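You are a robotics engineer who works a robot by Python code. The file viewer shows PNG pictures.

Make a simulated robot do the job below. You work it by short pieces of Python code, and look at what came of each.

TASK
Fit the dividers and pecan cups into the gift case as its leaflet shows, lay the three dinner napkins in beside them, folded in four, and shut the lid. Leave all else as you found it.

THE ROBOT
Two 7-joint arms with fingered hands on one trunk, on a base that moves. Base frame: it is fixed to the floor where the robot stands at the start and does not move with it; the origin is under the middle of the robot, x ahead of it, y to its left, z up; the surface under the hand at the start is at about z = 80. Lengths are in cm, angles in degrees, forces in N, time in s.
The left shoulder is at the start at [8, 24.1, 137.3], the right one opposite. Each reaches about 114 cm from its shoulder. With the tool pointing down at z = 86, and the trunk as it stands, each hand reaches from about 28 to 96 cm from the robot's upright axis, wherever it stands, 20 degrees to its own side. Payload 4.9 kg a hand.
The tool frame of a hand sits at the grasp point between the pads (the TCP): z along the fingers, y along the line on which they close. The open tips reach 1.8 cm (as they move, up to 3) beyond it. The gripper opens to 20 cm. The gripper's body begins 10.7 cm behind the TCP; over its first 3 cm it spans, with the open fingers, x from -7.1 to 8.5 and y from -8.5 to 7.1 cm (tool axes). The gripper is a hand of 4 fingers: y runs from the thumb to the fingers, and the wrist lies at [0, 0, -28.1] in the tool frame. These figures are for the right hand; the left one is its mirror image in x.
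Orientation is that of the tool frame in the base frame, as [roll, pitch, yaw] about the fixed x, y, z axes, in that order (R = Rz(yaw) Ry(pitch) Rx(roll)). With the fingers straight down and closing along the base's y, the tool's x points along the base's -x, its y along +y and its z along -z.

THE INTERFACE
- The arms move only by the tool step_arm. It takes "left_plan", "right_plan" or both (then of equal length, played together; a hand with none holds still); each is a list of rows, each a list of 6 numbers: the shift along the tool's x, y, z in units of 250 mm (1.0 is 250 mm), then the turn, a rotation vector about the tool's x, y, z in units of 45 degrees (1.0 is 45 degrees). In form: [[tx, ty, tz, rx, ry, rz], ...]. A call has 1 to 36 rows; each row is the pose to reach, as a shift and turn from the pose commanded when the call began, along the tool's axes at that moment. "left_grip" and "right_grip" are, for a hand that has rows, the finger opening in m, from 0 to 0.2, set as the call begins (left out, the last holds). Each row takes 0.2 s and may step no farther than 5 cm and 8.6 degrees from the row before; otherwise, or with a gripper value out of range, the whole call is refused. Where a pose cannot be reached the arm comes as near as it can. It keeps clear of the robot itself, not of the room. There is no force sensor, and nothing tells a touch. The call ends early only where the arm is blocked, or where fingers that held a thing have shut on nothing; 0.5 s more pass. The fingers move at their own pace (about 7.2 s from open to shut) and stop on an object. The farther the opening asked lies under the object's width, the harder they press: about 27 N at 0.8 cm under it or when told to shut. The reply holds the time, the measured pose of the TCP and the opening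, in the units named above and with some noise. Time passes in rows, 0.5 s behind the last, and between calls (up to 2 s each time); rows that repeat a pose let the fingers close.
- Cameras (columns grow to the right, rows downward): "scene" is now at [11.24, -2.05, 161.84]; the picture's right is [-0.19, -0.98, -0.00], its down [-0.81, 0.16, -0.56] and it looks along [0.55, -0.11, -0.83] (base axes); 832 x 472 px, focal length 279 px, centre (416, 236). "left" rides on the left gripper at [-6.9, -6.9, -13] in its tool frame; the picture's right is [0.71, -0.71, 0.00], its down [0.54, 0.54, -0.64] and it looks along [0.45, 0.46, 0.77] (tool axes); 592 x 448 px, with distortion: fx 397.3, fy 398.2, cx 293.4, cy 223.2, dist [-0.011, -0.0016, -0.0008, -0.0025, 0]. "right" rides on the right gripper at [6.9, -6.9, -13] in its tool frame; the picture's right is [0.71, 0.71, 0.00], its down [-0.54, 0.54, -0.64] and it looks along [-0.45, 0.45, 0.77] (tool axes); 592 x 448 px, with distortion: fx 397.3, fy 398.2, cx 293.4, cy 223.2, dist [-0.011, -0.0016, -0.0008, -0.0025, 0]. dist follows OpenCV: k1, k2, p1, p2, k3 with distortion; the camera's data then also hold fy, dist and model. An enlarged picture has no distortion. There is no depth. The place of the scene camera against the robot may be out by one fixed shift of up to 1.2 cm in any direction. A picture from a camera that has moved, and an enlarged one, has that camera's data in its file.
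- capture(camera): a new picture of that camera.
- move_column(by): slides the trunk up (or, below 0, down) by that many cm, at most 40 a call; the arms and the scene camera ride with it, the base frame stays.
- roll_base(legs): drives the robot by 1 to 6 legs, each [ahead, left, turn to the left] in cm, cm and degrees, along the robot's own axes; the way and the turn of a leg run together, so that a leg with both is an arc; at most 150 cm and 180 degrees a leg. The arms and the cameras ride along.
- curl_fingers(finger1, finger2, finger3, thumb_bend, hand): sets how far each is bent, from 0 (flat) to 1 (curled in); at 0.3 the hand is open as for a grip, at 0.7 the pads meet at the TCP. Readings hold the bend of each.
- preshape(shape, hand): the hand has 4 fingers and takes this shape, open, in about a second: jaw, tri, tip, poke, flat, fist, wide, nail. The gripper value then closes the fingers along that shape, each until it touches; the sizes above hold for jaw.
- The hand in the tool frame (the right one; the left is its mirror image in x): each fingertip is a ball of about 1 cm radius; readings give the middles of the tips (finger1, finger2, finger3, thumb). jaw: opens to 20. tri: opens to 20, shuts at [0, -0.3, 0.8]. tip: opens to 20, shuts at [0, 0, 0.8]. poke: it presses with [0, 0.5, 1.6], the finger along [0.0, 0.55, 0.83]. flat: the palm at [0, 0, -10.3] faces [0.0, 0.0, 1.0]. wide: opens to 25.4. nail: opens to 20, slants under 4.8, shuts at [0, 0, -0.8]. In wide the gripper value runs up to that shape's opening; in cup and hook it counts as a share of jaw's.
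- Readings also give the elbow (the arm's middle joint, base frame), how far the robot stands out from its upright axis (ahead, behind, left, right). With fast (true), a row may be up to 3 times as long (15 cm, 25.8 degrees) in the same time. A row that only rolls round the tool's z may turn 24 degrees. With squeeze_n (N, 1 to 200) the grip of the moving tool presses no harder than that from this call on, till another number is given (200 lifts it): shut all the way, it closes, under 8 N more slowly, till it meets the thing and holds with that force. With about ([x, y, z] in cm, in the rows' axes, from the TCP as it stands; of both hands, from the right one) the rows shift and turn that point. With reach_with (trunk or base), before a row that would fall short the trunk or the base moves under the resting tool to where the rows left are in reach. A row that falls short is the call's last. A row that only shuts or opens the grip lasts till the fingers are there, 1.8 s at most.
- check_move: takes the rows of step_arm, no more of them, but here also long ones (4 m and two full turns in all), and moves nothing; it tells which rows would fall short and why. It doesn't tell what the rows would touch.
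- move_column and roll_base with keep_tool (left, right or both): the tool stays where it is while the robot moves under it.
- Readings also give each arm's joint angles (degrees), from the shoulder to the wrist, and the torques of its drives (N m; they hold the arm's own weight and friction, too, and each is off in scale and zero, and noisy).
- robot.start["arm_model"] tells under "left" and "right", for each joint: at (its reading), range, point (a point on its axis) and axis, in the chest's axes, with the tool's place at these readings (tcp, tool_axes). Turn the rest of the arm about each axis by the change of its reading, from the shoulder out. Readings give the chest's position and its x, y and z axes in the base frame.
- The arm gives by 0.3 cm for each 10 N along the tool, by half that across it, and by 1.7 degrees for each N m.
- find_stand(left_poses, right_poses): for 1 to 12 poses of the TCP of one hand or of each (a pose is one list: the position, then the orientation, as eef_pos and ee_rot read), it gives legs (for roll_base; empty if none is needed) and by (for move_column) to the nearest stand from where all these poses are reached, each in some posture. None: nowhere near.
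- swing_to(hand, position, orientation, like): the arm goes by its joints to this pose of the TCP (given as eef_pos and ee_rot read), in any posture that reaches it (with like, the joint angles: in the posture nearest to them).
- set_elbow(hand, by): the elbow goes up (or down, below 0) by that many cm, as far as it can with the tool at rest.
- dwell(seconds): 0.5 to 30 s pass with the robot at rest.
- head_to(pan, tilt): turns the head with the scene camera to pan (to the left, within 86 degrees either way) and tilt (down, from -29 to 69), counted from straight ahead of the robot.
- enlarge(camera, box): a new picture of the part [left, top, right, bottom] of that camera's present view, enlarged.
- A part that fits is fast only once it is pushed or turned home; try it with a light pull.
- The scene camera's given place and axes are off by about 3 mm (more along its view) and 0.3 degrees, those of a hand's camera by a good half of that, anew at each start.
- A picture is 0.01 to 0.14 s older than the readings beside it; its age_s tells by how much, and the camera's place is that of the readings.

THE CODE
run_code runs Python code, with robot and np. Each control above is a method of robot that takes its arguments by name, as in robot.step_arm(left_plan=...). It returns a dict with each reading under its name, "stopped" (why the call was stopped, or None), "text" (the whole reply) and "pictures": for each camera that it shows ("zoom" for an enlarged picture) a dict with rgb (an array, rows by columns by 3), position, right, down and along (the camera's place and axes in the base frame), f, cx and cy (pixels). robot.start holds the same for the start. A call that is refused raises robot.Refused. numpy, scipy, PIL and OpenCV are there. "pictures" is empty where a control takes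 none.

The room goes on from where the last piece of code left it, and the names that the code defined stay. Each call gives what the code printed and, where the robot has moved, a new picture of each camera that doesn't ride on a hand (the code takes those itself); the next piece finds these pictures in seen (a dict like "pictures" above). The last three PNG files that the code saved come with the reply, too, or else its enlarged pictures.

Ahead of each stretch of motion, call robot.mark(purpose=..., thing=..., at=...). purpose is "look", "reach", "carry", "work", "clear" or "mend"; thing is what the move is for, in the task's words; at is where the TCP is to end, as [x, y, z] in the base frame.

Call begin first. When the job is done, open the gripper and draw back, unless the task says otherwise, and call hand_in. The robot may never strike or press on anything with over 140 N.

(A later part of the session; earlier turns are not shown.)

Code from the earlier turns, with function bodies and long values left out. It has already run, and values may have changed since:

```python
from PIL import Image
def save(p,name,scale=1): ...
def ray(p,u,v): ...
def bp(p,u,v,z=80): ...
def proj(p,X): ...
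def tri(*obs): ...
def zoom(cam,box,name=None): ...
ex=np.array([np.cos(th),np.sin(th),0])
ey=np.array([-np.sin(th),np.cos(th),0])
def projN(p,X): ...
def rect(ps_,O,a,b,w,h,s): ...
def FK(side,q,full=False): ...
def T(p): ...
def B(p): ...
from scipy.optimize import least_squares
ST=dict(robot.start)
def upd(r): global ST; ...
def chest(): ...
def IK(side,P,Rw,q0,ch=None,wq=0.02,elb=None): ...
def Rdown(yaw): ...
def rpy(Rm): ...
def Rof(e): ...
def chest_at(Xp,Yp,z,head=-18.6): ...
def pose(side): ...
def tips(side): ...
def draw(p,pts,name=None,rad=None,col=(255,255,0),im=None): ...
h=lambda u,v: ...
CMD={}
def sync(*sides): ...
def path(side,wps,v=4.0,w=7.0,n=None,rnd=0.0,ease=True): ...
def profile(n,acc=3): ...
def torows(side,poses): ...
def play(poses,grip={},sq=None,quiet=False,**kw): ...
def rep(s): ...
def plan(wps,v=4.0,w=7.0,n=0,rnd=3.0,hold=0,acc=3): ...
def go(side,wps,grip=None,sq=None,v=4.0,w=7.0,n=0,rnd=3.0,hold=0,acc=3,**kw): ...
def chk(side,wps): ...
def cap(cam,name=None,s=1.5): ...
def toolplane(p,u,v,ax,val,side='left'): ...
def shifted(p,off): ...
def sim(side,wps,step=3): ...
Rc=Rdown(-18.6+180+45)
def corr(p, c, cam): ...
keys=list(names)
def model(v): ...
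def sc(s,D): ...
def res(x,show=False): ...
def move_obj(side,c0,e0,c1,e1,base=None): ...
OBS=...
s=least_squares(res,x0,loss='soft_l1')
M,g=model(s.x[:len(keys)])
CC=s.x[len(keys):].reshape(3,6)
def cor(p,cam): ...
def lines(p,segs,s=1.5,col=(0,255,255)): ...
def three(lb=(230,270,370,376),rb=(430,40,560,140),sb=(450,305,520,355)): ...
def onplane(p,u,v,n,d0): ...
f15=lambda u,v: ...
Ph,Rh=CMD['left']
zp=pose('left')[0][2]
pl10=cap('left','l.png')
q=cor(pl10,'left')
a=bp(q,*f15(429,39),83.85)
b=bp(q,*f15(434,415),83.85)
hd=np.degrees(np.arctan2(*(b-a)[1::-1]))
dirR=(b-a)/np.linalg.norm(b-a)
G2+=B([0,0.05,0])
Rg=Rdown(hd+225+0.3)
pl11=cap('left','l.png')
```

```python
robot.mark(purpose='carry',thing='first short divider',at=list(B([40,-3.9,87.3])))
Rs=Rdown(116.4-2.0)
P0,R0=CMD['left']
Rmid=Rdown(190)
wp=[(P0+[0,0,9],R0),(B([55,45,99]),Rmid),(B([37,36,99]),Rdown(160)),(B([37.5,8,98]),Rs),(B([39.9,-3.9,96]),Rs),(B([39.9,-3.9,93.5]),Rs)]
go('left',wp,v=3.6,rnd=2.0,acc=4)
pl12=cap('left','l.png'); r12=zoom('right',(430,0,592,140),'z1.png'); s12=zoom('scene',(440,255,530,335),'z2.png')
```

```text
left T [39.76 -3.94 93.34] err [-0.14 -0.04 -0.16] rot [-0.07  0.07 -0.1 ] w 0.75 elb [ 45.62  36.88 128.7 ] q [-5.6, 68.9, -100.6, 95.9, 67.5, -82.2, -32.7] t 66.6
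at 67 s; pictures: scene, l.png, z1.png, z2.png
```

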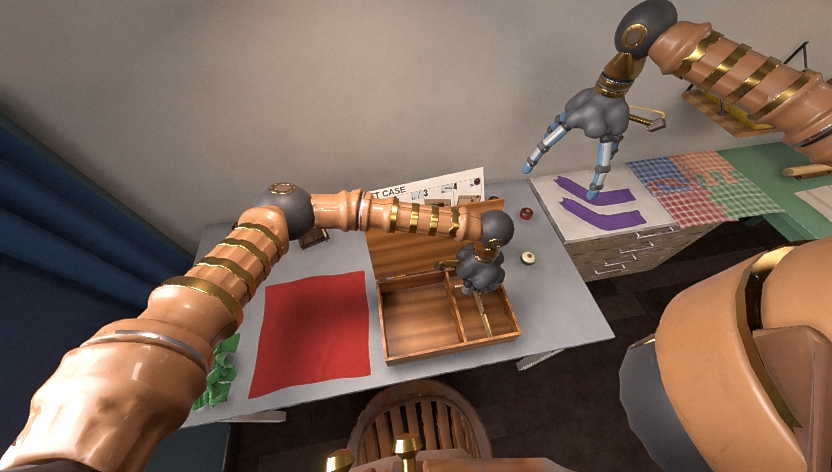

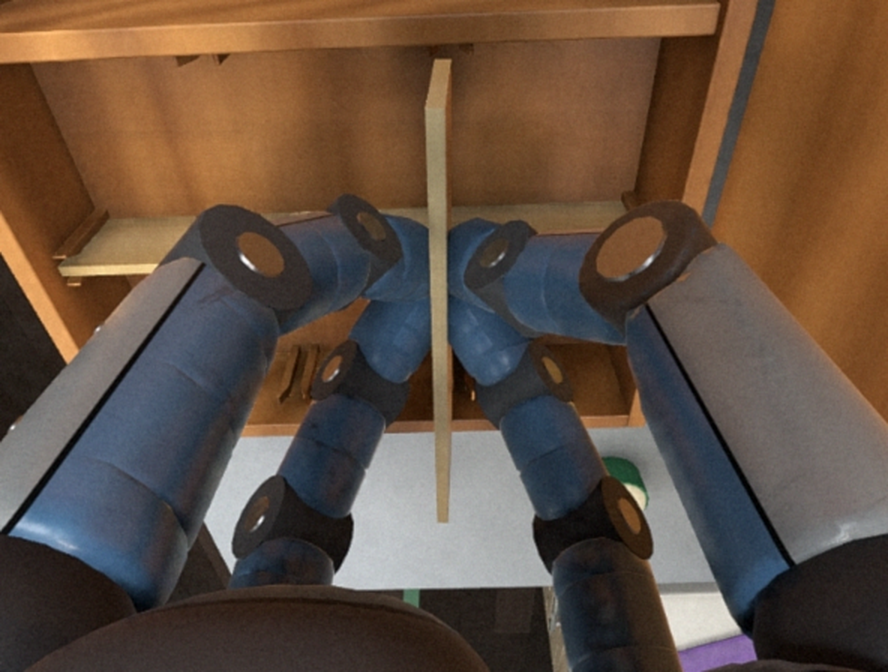

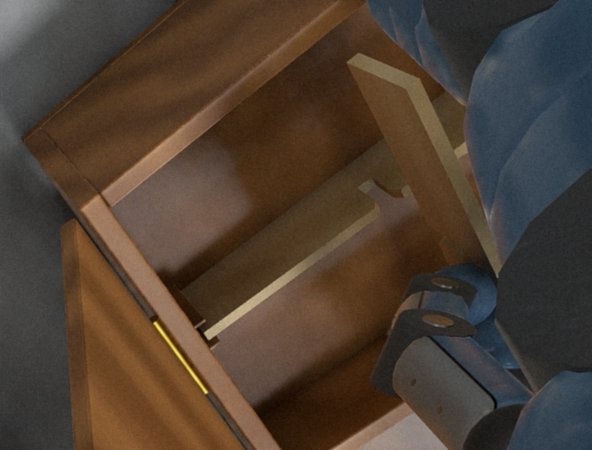

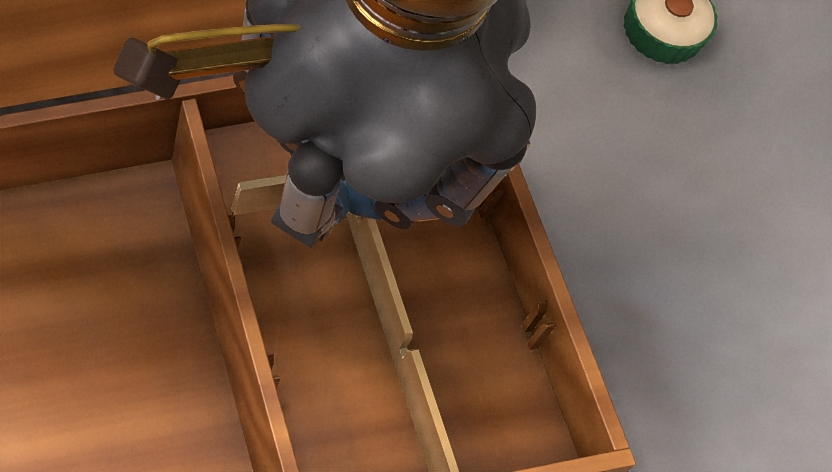

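```python
def casesegs():
    c=M['_c']; L_,W_=g['L']/2,g['W']/2
    S_=[(c(-L_,-W_,g['zr']),c(-L_,W_,g['zr'])),(c(L_,-W_,g['zr']),c(L_,W_,g['zr'])),(c(-L_,-W_,g['zr']),c(L_,-W_,g['zr'])),(c(-L_,W_,g['zp']),c(L_,W_,g['zp']))]
    for sy in (1,-1):
        for x in [L_/3+g['gs'],L_/3-g['gs'],-L_/3+g['gs'],-L_/3-g['gs']]: S_.append((c(x,sy*(W_-g['gd']),g['zg']),c(x,sy*(W_-g['gd']-0.3),g['zg'])))
    return S_
l12a=zoom('left',(225,5,365,111)); l12b=zoom('left',(225,250,365,356)); s12=zoom('scene',(440,262,500,312))
Image.fromarray(np.hstack([lines(cor(l12a,'left'),casesegs()),lines(cor(l12b,'left'),casesegs())])).save('z1.png')
Image.fromarray(lines(cor(r12,'right'),casesegs(),2)).save('z2.png'); Image.fromarray(lines(cor(s12,'scene'),casesegs())).save('z3.png')
```

```text
at 67 s; pictures: z1.png, z2.png, z3.png
```

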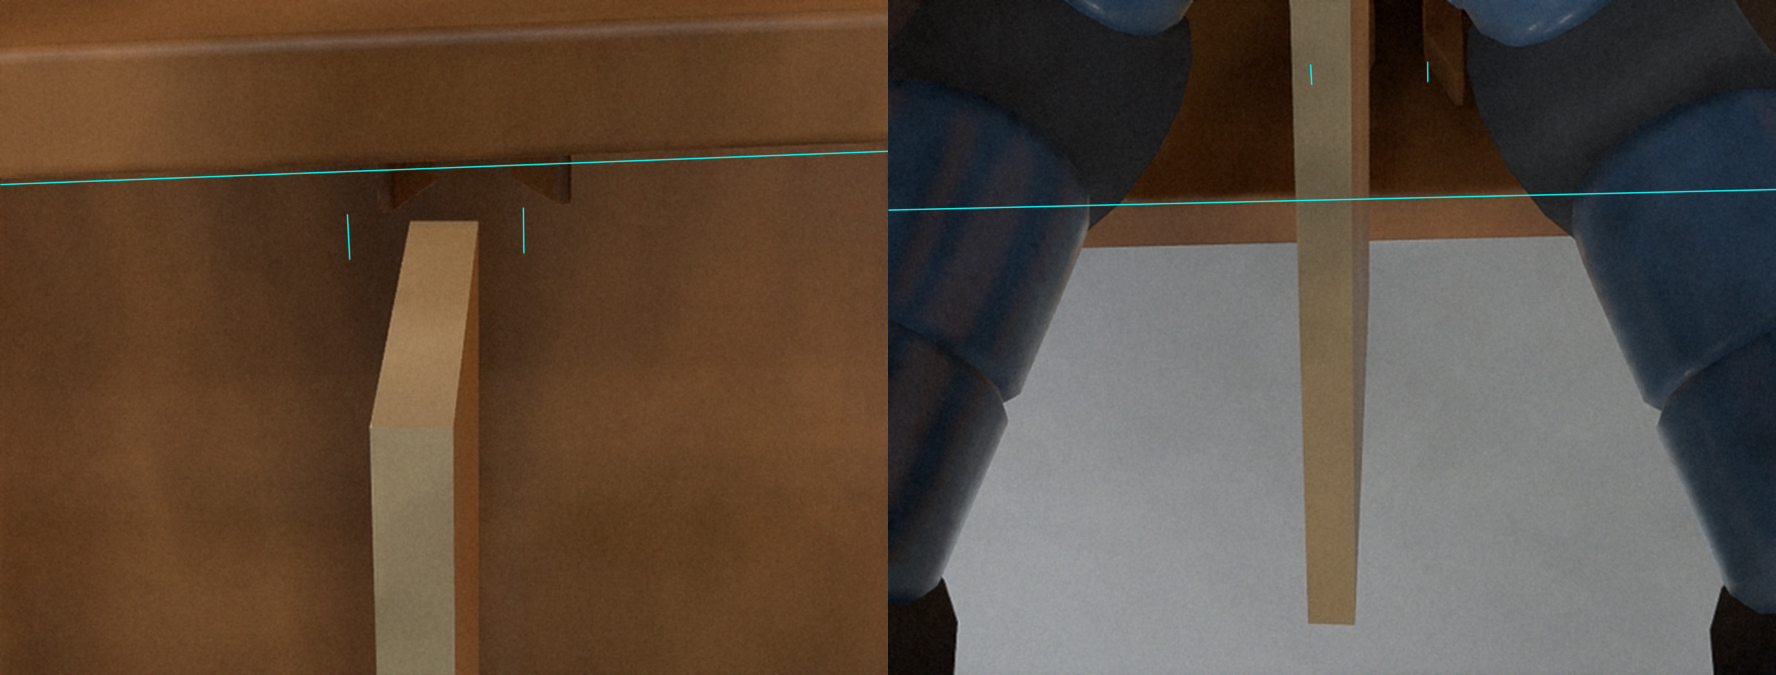

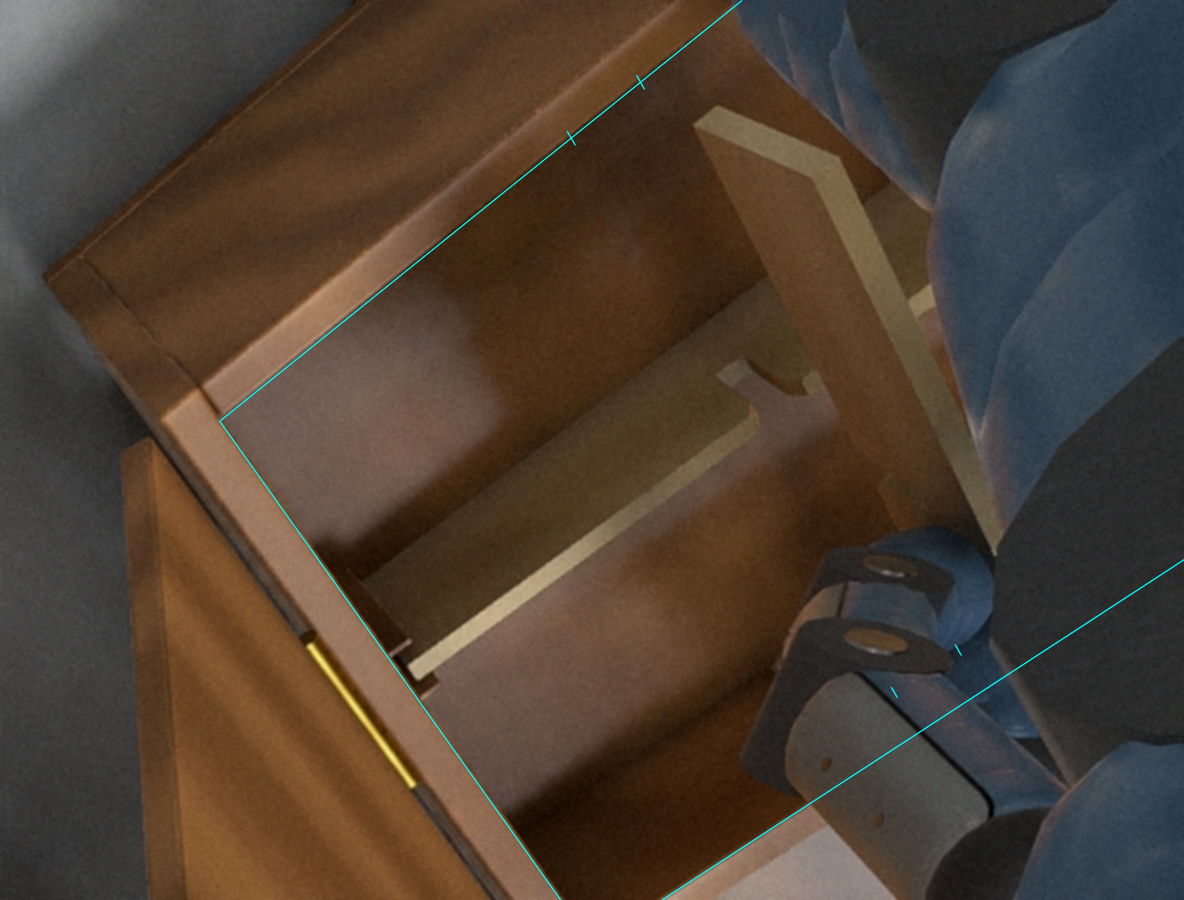

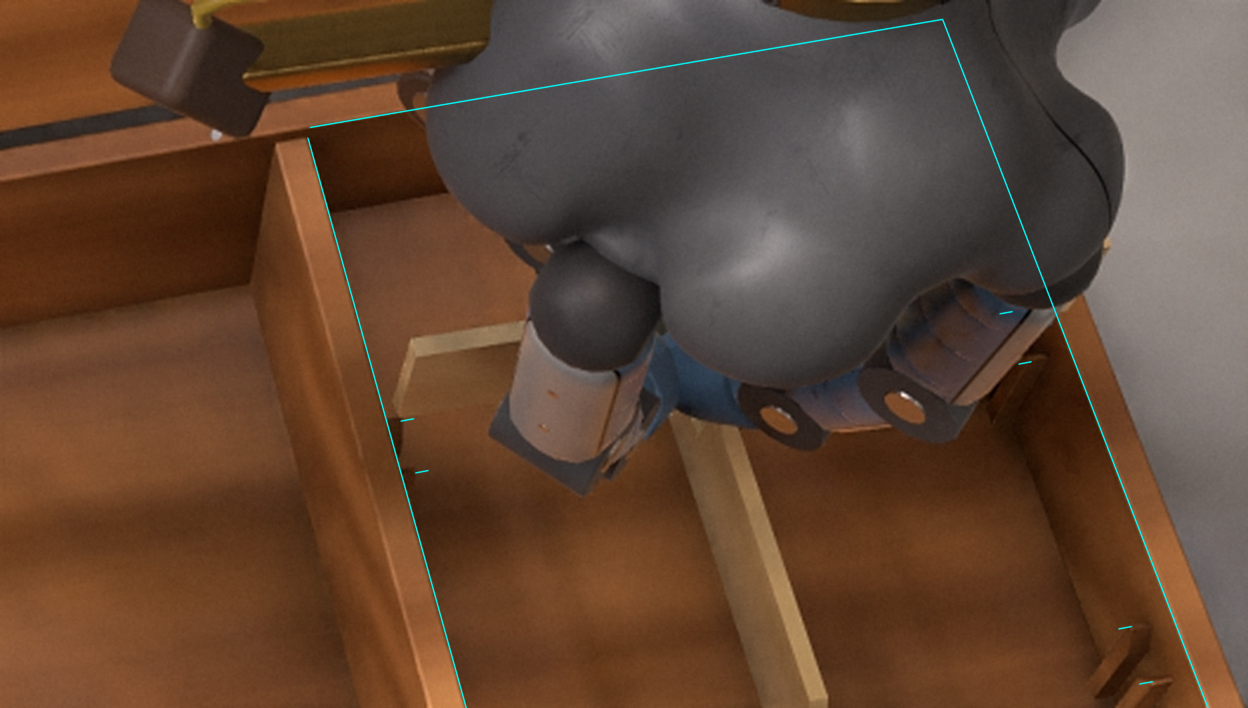

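```python
for k in ['sx','sy','sz','syaw','spit','srol','sL','sT']:
    if k not in keys: keys.append(k)
g.update(sx=39.8,sy=-6.1,sz=93.6,syaw=0,spit=0,srol=0,sL=14.9,sT=0.4)
model0=model if 'model0' not in globals() else model0
def model(v):
    M,g=model0(v)
    Rd=Rof([g['srol'],g['spit'],g['syaw']])
    d=lambda x,y,z:B(Rd@np.array([x,y,z])+np.array([g['sx'],g['sy'],g['sz']]))
    for n1,y in (('L',1),('R',-1)):
        for n2,z in (('t',0),('b',-g['dH'])):
            for n3,x in (('+',1),('-',-1)): M['s'+n1+n2+n3]=d(x*g['sT']/2,y*g['sL']/2,z)
    return M,g
OBS0=list(OBS)
OBS=OBS0+[(l12a,'left',sc(1.5,{'sLt-':(370,427),'sLt+':(453,427),'sLb-':(410,221),'sLb+':(478,221),'gP1':(388,211),'gP0':(567,203)})),
(l12b,'left',sc(1.5,{'sRt-':(1308-888,623),'sRt+':(1355-888,625),'gR0':(1460-888,72)})),
(pl12,'left',sc(1.5,{'pBR':(714,32),'pBL':(719,4),'oBR':(640,427)})),
(r12,'right',sc(2,{'sRt+':(812,179),'sRt-':(839,157),'sRb+':(693,125),'sRb-':(716,105),'oBR':(163,420),'gBl':(437,684),'gBr':(411,642)})),
(s12,'scene',sc(1.5,{'sLt+':(410,339),'sLt-':(414,356),'sLb-':(398,416),'pBR':(307,139),'pBL':(276,143),'gR1':(1026,358),'gR2':(1128,627),'gR3':(1150,681)}))]
sig=np.array([.7,.7,.7,.2,.2,.2]+[.15,.15,.15,.15,.15,.15]*2)
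def fit(show=True):
    global s,M,g,CC
    s=least_squares(res,np.concatenate([[g[k] for k in keys],CC.ravel()]),loss='soft_l1')
    M,g=model(s.x[:len(keys)]); CC=s.x[len(keys):].reshape(3,6)
    if show: print({k:round(float(v),2) for k,v in g.items()}); print(CC); res(s.x,True)
fit()
print({k:T(v) for k,v in M.items() if k[0]=='s' or k[:2] in('gP','gR')})
```

```text
{'cx': 36.48, 'cy': -6.18, 'yaw': 0.05, 'W': 15.11, 'L': 22.3, 'tw': 0.71, 'zf': 83.84, 'zr': 88.7, 'zp': 88.15, 'tp': 0.75, 'zg': 87.48, 'gs': 0.61, 'gd': 0.48, 'zt': 80.13, 'dx': 36.48, 'dy': -6.24, 'dz': 92.47, 'dyaw': 0.12, 'dpit': -1.34, 'drol': -1.83, 'dL': 22.08, 'dH': 3.54, 'hy1': -2.82, 'hy2': 1.2, 'hx': 12.06, 'hz': 88.88, 'sx': 39.68, 'sy': -5.87, 'sz': 93.91, 'syaw': -1.28, 'spit': -2.83, 'srol': -0.68, 'sL': 14.94, 'sT': 0.4}
[[ 0.49  0.18 -0.49  0.2  -0.05  0.16]
 [-0.12 -0.05  0.07  0.06 -0.05  0.02]
 [-0.29  0.08  0.05 -0.1  -0.07 -0.01]]
right gBr [ 0.15 -0.05]
{'gP0': array([40.81,  0.89, 87.48]), 'gP1': array([39.58,  0.89, 87.48]), 'gP2': array([33.37,  0.89, 87.48]), 'gP3': array([32.15,  0.89, 87.48]), 'gR0': array([ 40.82, -13.25,  87.48]), 'gR1': array([ 39.6 , -13.25,  87.48]), 'gR2': array([ 33.38, -13.26,  87.48]), 'gR3': array([ 32.16, -13.26,  87.48]), 'sLt+': array([40.05,  1.59, 93.83]), 'sLt-': array([39.65,  1.6 , 93.81]), 'sLb+': array([40.22,  1.54, 90.29]), 'sLb-': array([39.82,  1.55, 90.27]), 'sRt+': array([ 39.71, -13.35,  94.01]), 'sRt-': array([ 39.31, -13.34,  93.99]), 'sRb+': array([ 39.88, -13.39,  90.47]), 'sRb-': array([ 39.48, -13.38,  90.45])}
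at 67 s; pictures: none, as the robot has not moved
```

```python
def insert_short(c0,e0,xc,yc):
    base=CMD['left']
    mo=lambda y,z,roll: move_obj('left',c0,e0,[xc,yc+y,z],[roll,0,g['yaw']],base)
    go('left',[mo(0.22,92.8,1.2),mo(0.22,91.85,1.2),mo(-0.08,91.8,1.2),mo(-0.05,90.8,0.3),mo(0,89.9,0)],v=0.55,w=2.5,rnd=0,acc=1)
insert_short([g['sx'],g['sy'],g['sz']],[g['srol'],g['spit'],g['syaw']],g['cx']+g['L']/6,g['cy'])
print(ST['left_fingertips'])
pl13=cap('left','l.png'); r13=zoom('right',(430,0,592,140),'z1.png'); s13=zoom('scene',(440,255,530,335),'z2.png')
```

```text
left T [40.25 -4.24 89.6 ] err [-0.11 -0.05  0.09] rot [ 0.42  0.2  -0.12] w 0.93 elb [ 44.77  35.96 126.9 ] q [-7.1, 66.6, -101.0, 89.5, 69.2, -80.0, -36.0] t 68.9
[[-1.09, 0.21, 0.7], [-0.15, 1.06, 0.73], [1.0, -0.08, 0.65], [0.03, -1.16, 0.62]]
at 69 s; pictures: scene, l.png, z1.png, z2.png
```

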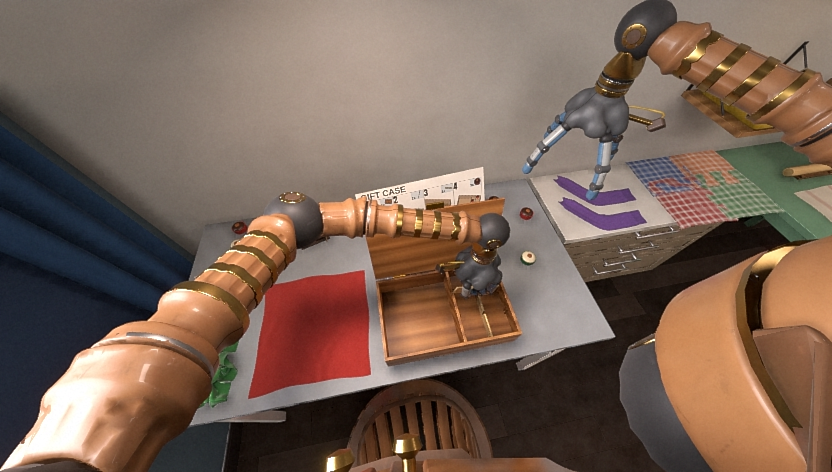

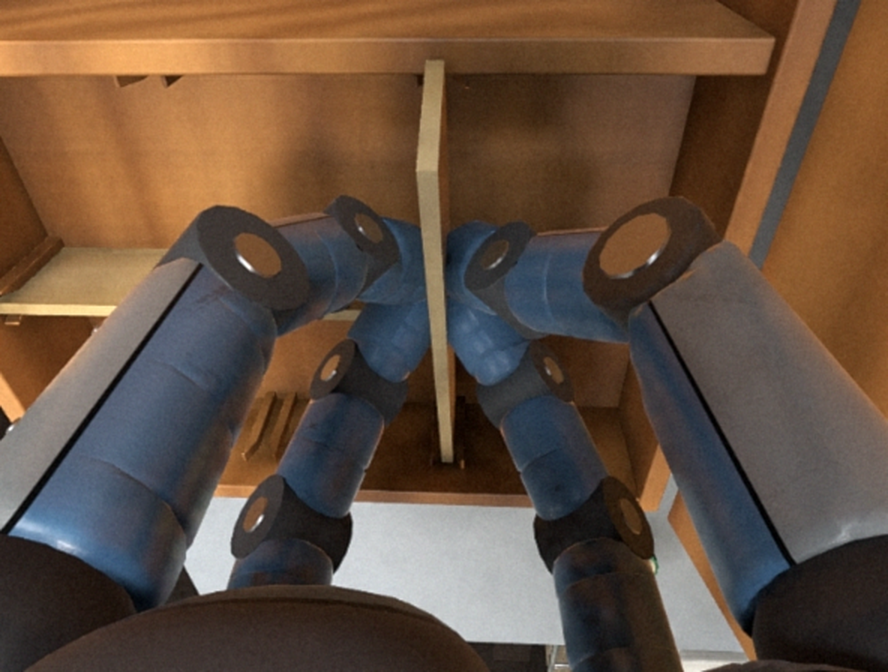

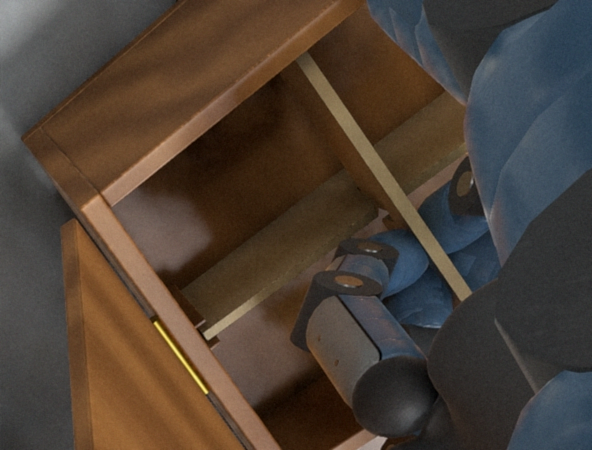

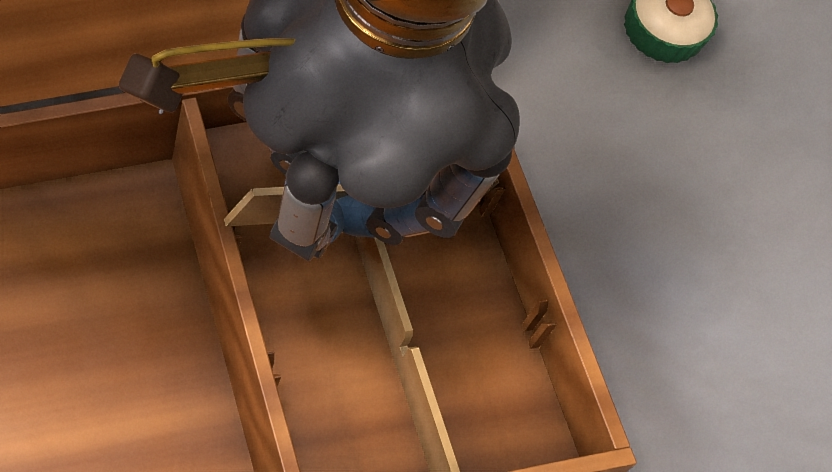

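```python
q=cor(pl13,'left'); qs=cor(s13,'scene'); qr=cor(r13,'right')
Lb,e=tri((q,*f15(434,60)),(qs,227,222)); print(T(Lb),e)
Lt,e=tri((q,*f15(427,171)),(qs,250,192)); print(T(Lt),e)
print(T(bp(q,*f15(434,60),g['zp'])))
o,d=ray(q,*f15(447,461)); ts=np.linspace(5,40,3501); X=o+ts[:,None]*d; i=np.argmin(abs(np.linalg.norm(X-Lt,axis=1)-14.94)+(ts<15)*9); Rt_=X[i]; print(T(Rt_))
v_=T(Lt-Rt_); print('roll',np.degrees(np.arctan2(v_[2],v_[1])),'yaw',np.degrees(np.arctan2(-v_[0],v_[1])))
for u,v in [(303,58),(465,293)]: print(T(onplane(qr,u,v,ex,40.15)))
```

```text
[40.12  1.67 88.5 ] [0.07, 0.07]
[40.16  0.73 92.02] [0.06, 0.06]
[40.1   1.65 88.15]
[ 40.26 -13.48  87.4 ]
roll 18.027565768704864 yaw 0.43293324583153675
[ 40.15 -12.67  86.83]
[40.15 -3.12 90.44]
at 69 s; pictures: none, as the robot has not moved
```

```python
robot.mark(purpose='mend',thing='first short divider',at=list(B([40.2,-3.9,91.4])))
piv=[40.12,1.65,88.15]
w1=move_obj('left',piv,[17.5,0,0.4],[40.18,1.65,88.45],[2.5,0,0])
w2=move_obj('left',piv,[17.5,0,0.4],[40.18,0.95,88.4],[2.5,0,0])
go('left',[w1,w2],v=0.5,w=3.0,rnd=0,acc=1)
print(ST['left_fingertips'])
pl13=cap('left','l.png'); r13=zoom('right',(430,0,592,140),'z1.png'); s13=zoom('scene',(440,255,530,335),'z2.png')
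```

```text
left T [40.25 -4.22 91.09] err [-0.13  0.13 -0.14] rot [ 0.37  0.08 -0.02] w 0.87 elb [ 44.72  43.64 125.  ] q [3.9, 63.8, -102.3, 100.2, 62.2, -69.4, -36.5] t 71.0
[[-1.25, 0.19, 0.7], [-0.15, 1.06, 0.73], [1.0, -0.08, 0.65], [0.03, -1.16, 0.62]]
at 71 s; pictures: scene, l.png, z1.png, z2.png
```

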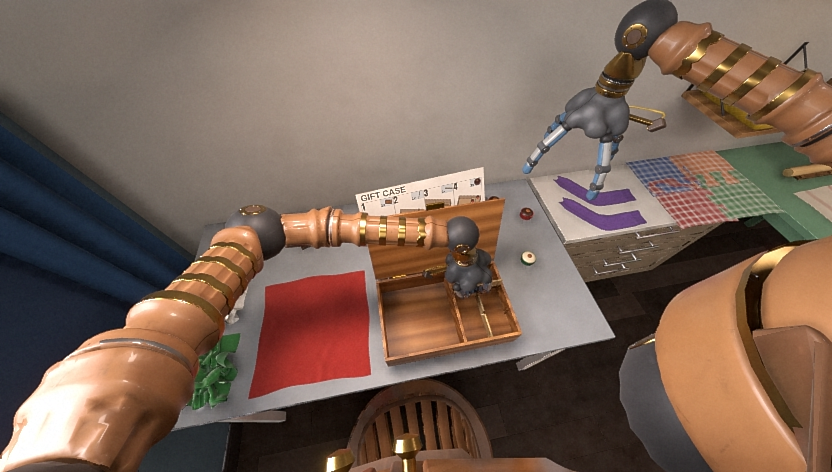

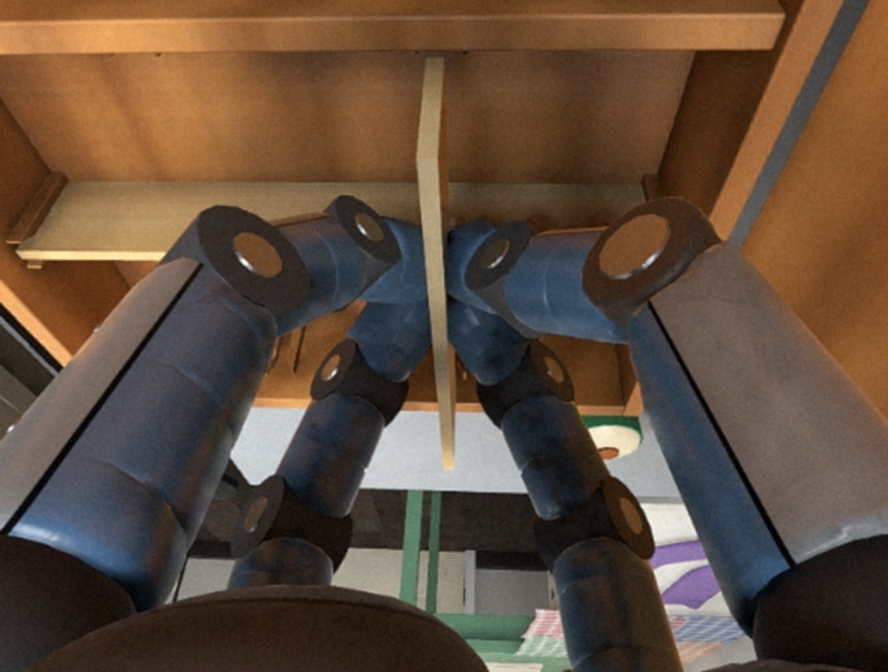

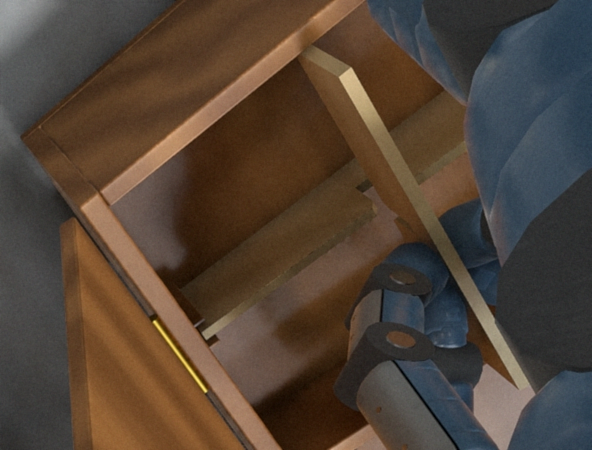

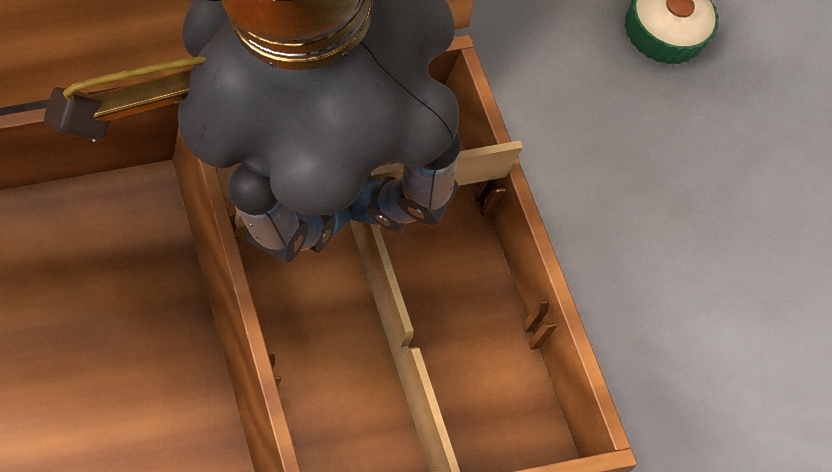

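```python
q=cor(pl13,'left'); qs=cor(s13,'scene'); qr=cor(r13,'right')
Rt_,e=tri((q,*f15(449,470)),(qs,522,145),(qr,346,72)); print(T(Rt_),e)
Lt,e=tri((q,*f15(427,158)),(qr,524,384)); print(T(Lt),e)
v_=T(Lt-Rt_); rl=np.degrees(np.arctan2(v_[2],v_[1])); print('roll',rl,np.linalg.norm(v_))
cc=T((Lt+Rt_)/2); base=CMD['left']
robot.mark(purpose='carry',thing='first short divider',at=list(B([40.2,-3.9,87.0])))
mo=lambda dy,z,roll: move_obj('left',cc,[rl,0,0],[cc[0]+0.04,cc[1]+dy,z],[roll,0,0],base)
go('left',[mo(0,cc[2]-0.8,rl/2),mo(0.18,cc[2]-1.8,0),mo(0.2,88.6,0)],v=0.55,w=2.5,rnd=0,acc=1)
pl13=cap('left','l.png'); r13=zoom('right',(430,0,592,140),'z1.png'); s13=zoom('scene',(440,255,530,335),'z2.png')
```

```text
[ 40.3  -13.72  91.72] [0.03, 0.04, 0.01]
[40.16  1.04 91.63] [0.01, 0.01]
roll -0.32864005219567505 14.761376076356743
left T [40.32 -4.15 88.  ] err [-0.1   0.   -0.16] rot [-0.03  0.01 -0.02] w 0.87 elb [ 43.8   43.54 123.4 ] q [3.9, 61.7, -103.7, 97.6, 60.4, -67.4, -37.9] t 72.6
at 73 s; pictures: scene, l.png, z1.png, z2.png
```

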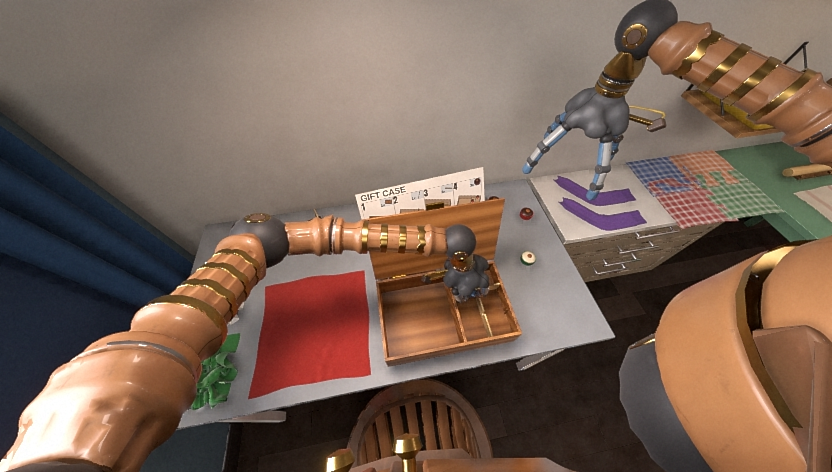

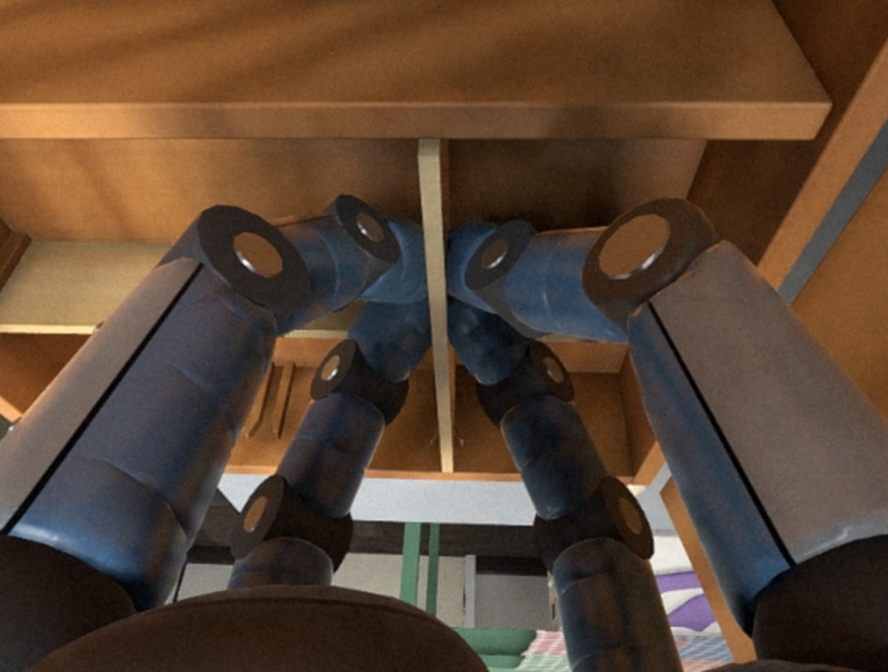

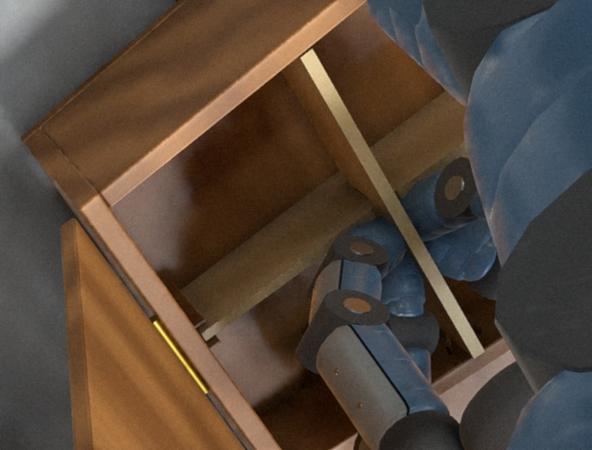

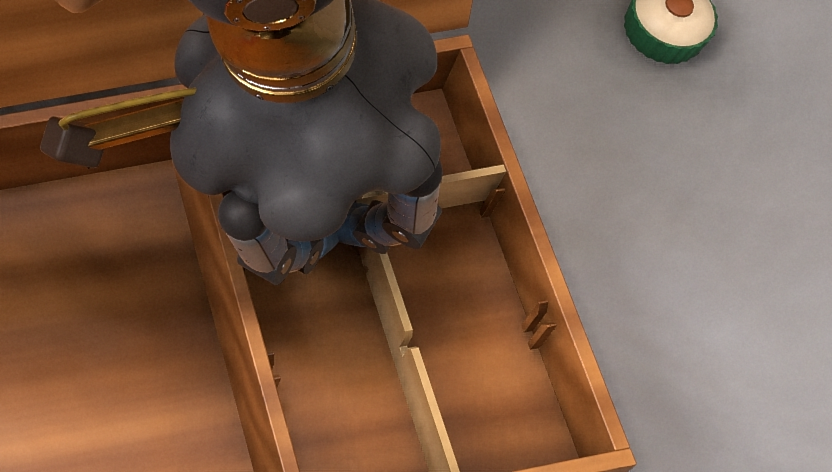

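```python
robot.mark(purpose='work',thing='first short divider',at=list(B([40.3,-4.1,86.7])))
P0,R0=CMD['left']
go('left',[(P0+B([0,0.05,-1.6]),R0)],v=0.5,rnd=0,acc=1); print(ST['left_fingertips'])
pl13=cap('left','l.png'); r13=zoom('right',(430,0,592,140),'z1.png'); s13=zoom('scene',(440,255,530,335),'z2.png')
```

```text
left T [40.36 -4.03 87.23] err [-0.05  0.07  0.67] rot [-0.88 -0.27  0.32] w 0.87 elb [ 43.7   43.83 123.2 ] q [4.3, 61.3, -104.6, 97.1, 59.5, -65.6, -37.9] t 74.0
[[-1.13, 0.21, 0.64], [-0.15, 1.06, 0.73], [0.89, -0.28, 0.63], [0.03, -1.16, 0.62]]
at 74 s; pictures: scene, l.png, z1.png, z2.png
```

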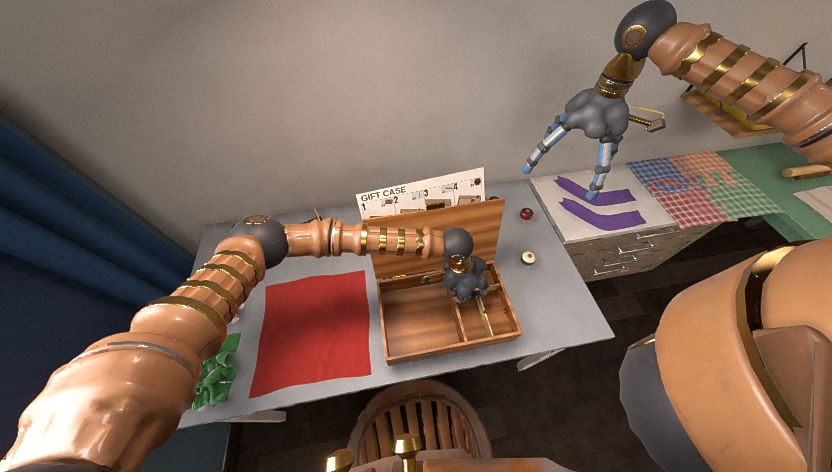

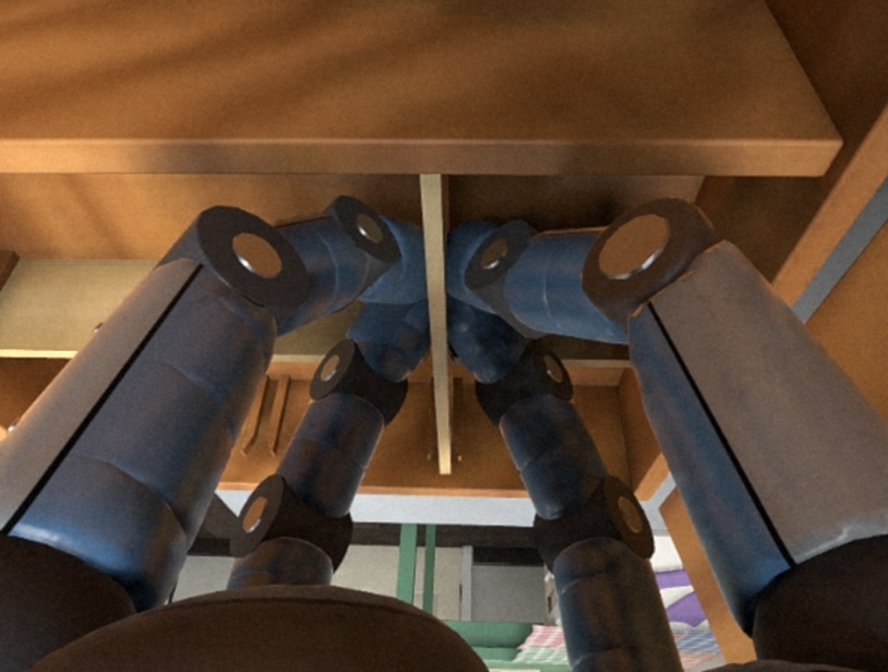

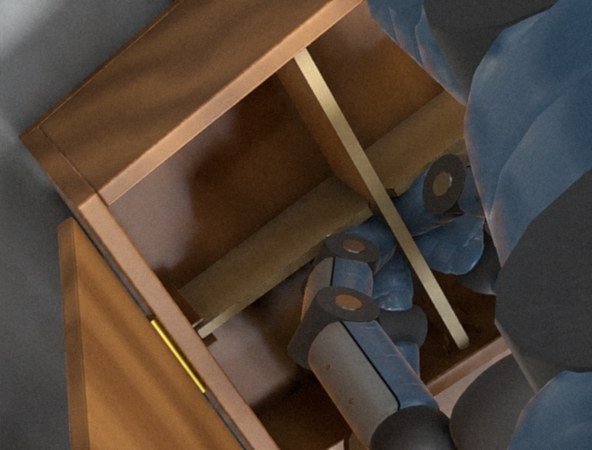

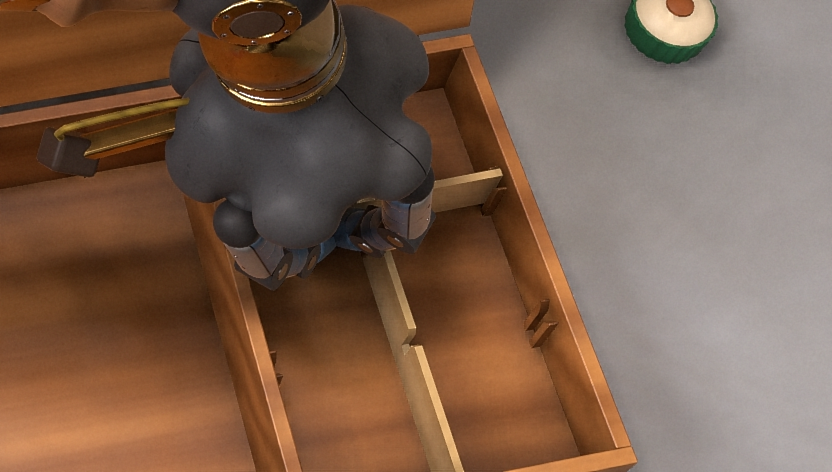

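```python
robot.mark(purpose='clear',thing='first short divider',at=list(B([39.5,-3,92])))
P0,R0=CMD['left']
go('left',[(P0+B([0,0.5,0.9]),R0)],grip=2.0,n=3,acc=1)
go('left',[(P0+B([-0.1,1.5,5.5]),R0)],grip=3.0,v=2,acc=2)
pl14=cap('left','l.png'); r14=zoom('right',(430,0,592,140),'z1.png'); s14=zoom('scene',(440,255,530,335),'z2.png')
```

```text
left T [40.29 -3.65 87.33] err [-0.13 -0.05 -0.13] rot [-0.03  0.01  0.08] w 1.89 elb [ 43.77  43.96 123.3 ] q [4.5, 61.6, -104.7, 97.6, 60.0, -66.5, -37.9] t 75.1
left T [40.17 -2.57 91.95] err [-0.15  0.02 -0.11] rot [-0.03  0.01  0.08] w 2.97 elb [ 44.74  45.44 125.1 ] q [6.5, 64.0, -102.6, 103.1, 61.8, -70.3, -36.2] t 76.4
at 76 s; pictures: scene, l.png, z1.png, z2.png
```

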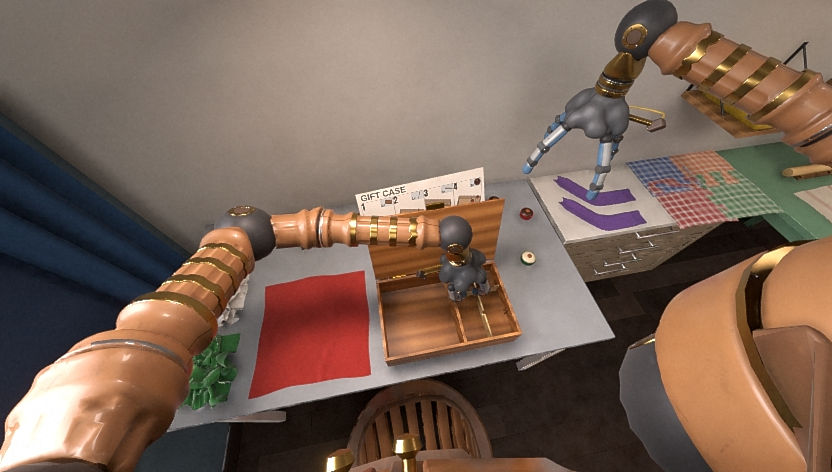

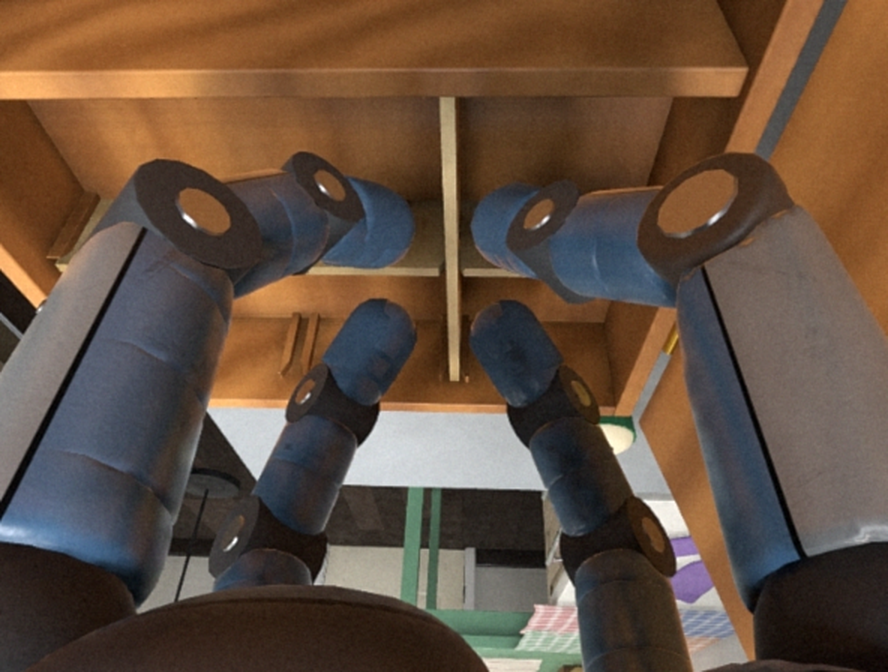

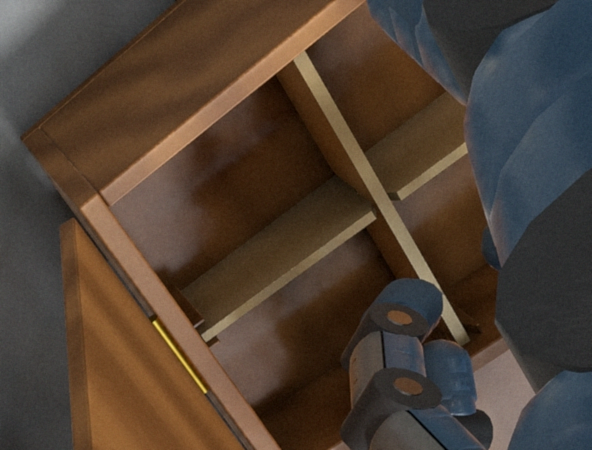

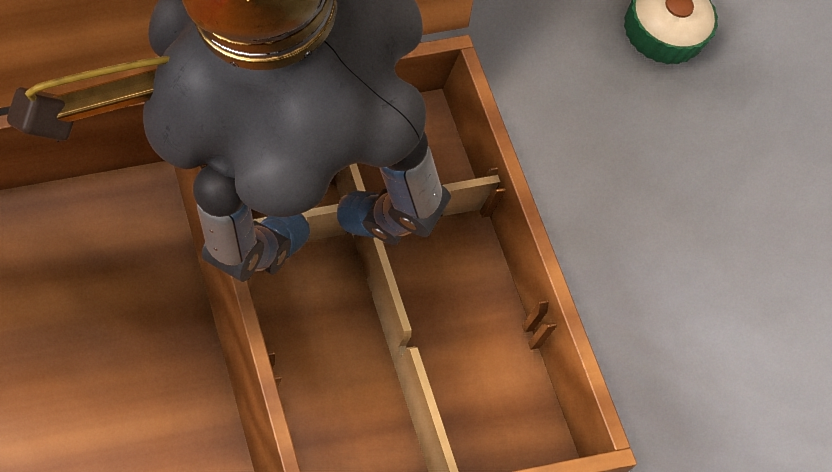

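```python
X,e=tri((cor(pl14,'left'),*f15(454,381)),(cor(s14,'scene'),499,178)); print(T(X),e)
print([T(onplane(cor(r14,'right'),u,v,ex,X@ex)) for u,v in [(301,56),(377,193),(464,339)]], T(onplane(cor(r14,'right'),205,334,ey,g['cy'])))
a=bp(cor(pl11,'left'),*f15(223,108),83.85); print(T(a))
dirR=np.array([np.cos(np.radians(-3.5)),np.sin(np.radians(-3.5)),0])
G3=a+dirR*(7.4-2.9); G3[2]=83.8; Rg=Rdown(-3.5+225)
robot.mark(purpose='reach',thing='second short divider',at=list(G3))
go('left',[(B([38.5,6,98]),Rs),(B([38,37,99]),Rdown(160)),(B([60,44,97]),Rdown(205)),(G3+[0,0,8],Rg),(G3+[0,0,5],Rg)],v=4,rnd=2.0)
pl10=cap('left','l.png'); zc10=zoom('scene',(430,255,540,355),'z1.png')
```

```text
[ 40.3  -13.6   87.57] [0.02, 0.02]
[array([ 40.3 , -13.14,  87.64]), array([40.3 , -6.71, 87.33]), array([40.3 ,  0.76, 87.81])] [47.39 -6.18 87.37]
[71.98 41.04 83.85]
left T [76.36 42.15 88.64] err [ 0.04 -0.07 -0.16] rot [-0.09  0.05 -0.1 ] w 2.97 elb [ 41.53  63.14 127.8 ] q [31.8, 67.2, -94.8, 66.1, 70.7, -76.5, 6.8] t 81.8
at 82 s; pictures: scene, l.png, z1.png
```

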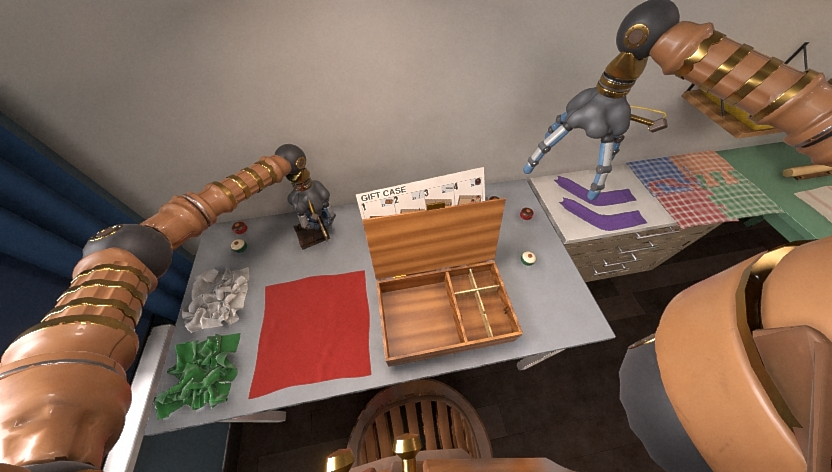

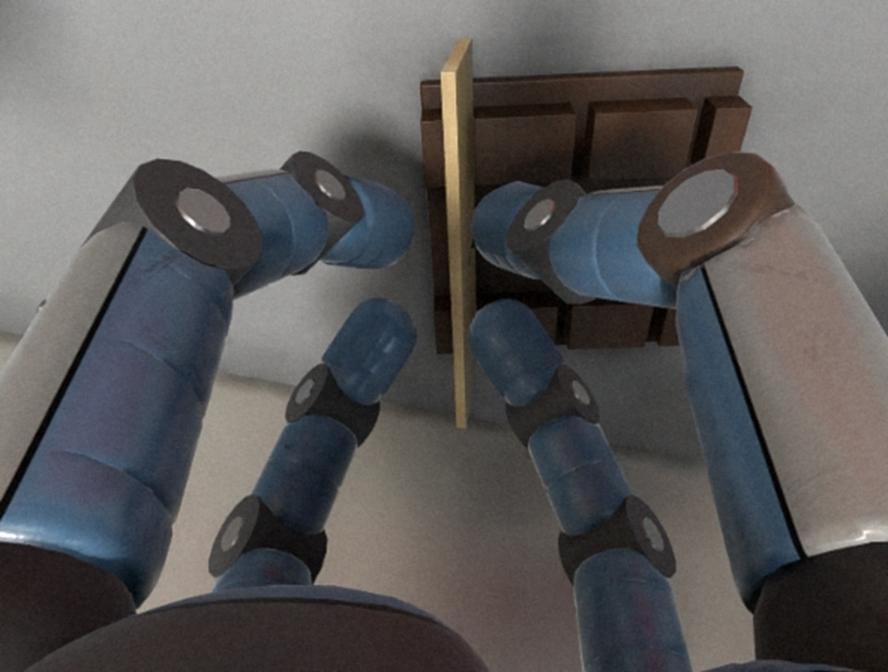

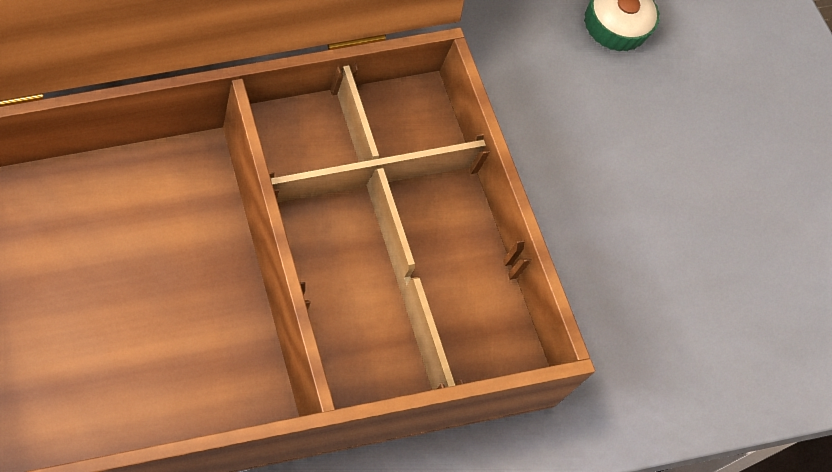

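```python
q=cor(pl10,'left')
a=bp(q,*f15(449,71),83.85); b=bp(q,*f15(462,428),83.85); print(T(a),T(b),np.linalg.norm(a-b),np.degrees(np.arctan2(*(b-a)[1::-1])))
hd=np.degrees(np.arctan2(*(b-a)[1::-1])); dirR=(b-a)/np.linalg.norm(b-a)
G3=(a+b)/2-2.9*dirR; G3[2]=83.8; G3+=B([0,0.05,0]); Rg=Rdown(hd+225-0.5)
print(T(G3))
go('left',[(G3+[0,0,3],Rg),(G3,Rg)],v=2.0,rnd=0.5,acc=2)
go('left',[(CMD['left'][0],None)],grip=0,sq=25,n=3)
print(ST['left_fingertips'])
assert 0.4<ST['left_gripper_width']<1.3
robot.mark(purpose='carry',thing='second short divider',at=list(B([32.8,-3.3,87.3])))
Rs=Rdown(116.4-0.7)
P0,R0=CMD['left']
wp=[(P0+[0,0,9],R0),(B([55,43,99]),Rdown(190)),(B([36,34,99]),Rdown(160)),(B([33.5,8,98]),Rs),(B([32.9,-3.2,96]),Rs),(B([32.9,-3.2,93.0]),Rs)]
go('left',wp,v=3.6,rnd=2.0,acc=4)
pl15=cap('left','l.png')
l15a=zoom('left',(225,5,365,111)); l15b=zoom('left',(225,250,365,356)); s15=zoom('scene',(450,285,530,335))
Image.fromarray(np.hstack([lines(cor(l15a,'left'),casesegs()),lines(cor(l15b,'left'),casesegs())])).save('z1.png')
Image.fromarray(lines(cor(s15,'scene'),casesegs())).save('z3.png')
```

```text
[71.95 41.12 83.85] [86.36 45.73 83.85] 15.123489787501402 -0.8317104370855873
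[76.39 42.59 83.8 ]
left T [76.38 42.58 83.68] err [-0.01 -0.01 -0.12] rot [ 0.01  0.22 -0.27] w 2.97 elb [ 41.44  61.21 125.7 ] q [29.7, 64.2, -95.7, 59.8, 69.8, -72.8, 5.8] t 83.1
left T [76.39 42.56 83.66] err [-0.01 -0.03 -0.14] rot [ 0.05  0.09 -0.37] w 1.44 elb [ 41.34  61.18 125.7 ] q [29.7, 64.2, -95.7, 59.9, 69.7, -72.7, 5.8] t 84.8
[[-1.34, 0.08, 0.42], [-0.18, 0.99, 0.6], [1.11, -0.2, 0.53], [0.08, -1.09, 0.52]]
Traceback (most recent call last):
  File "code47", line 10, in <module>
    assert 0.4<ST['left_gripper_width']<1.3
           ^^^^^^^^^^^^^^^^^^^^^^^^^^^^^^^^
AssertionError
at 85 s; pictures: scene
```

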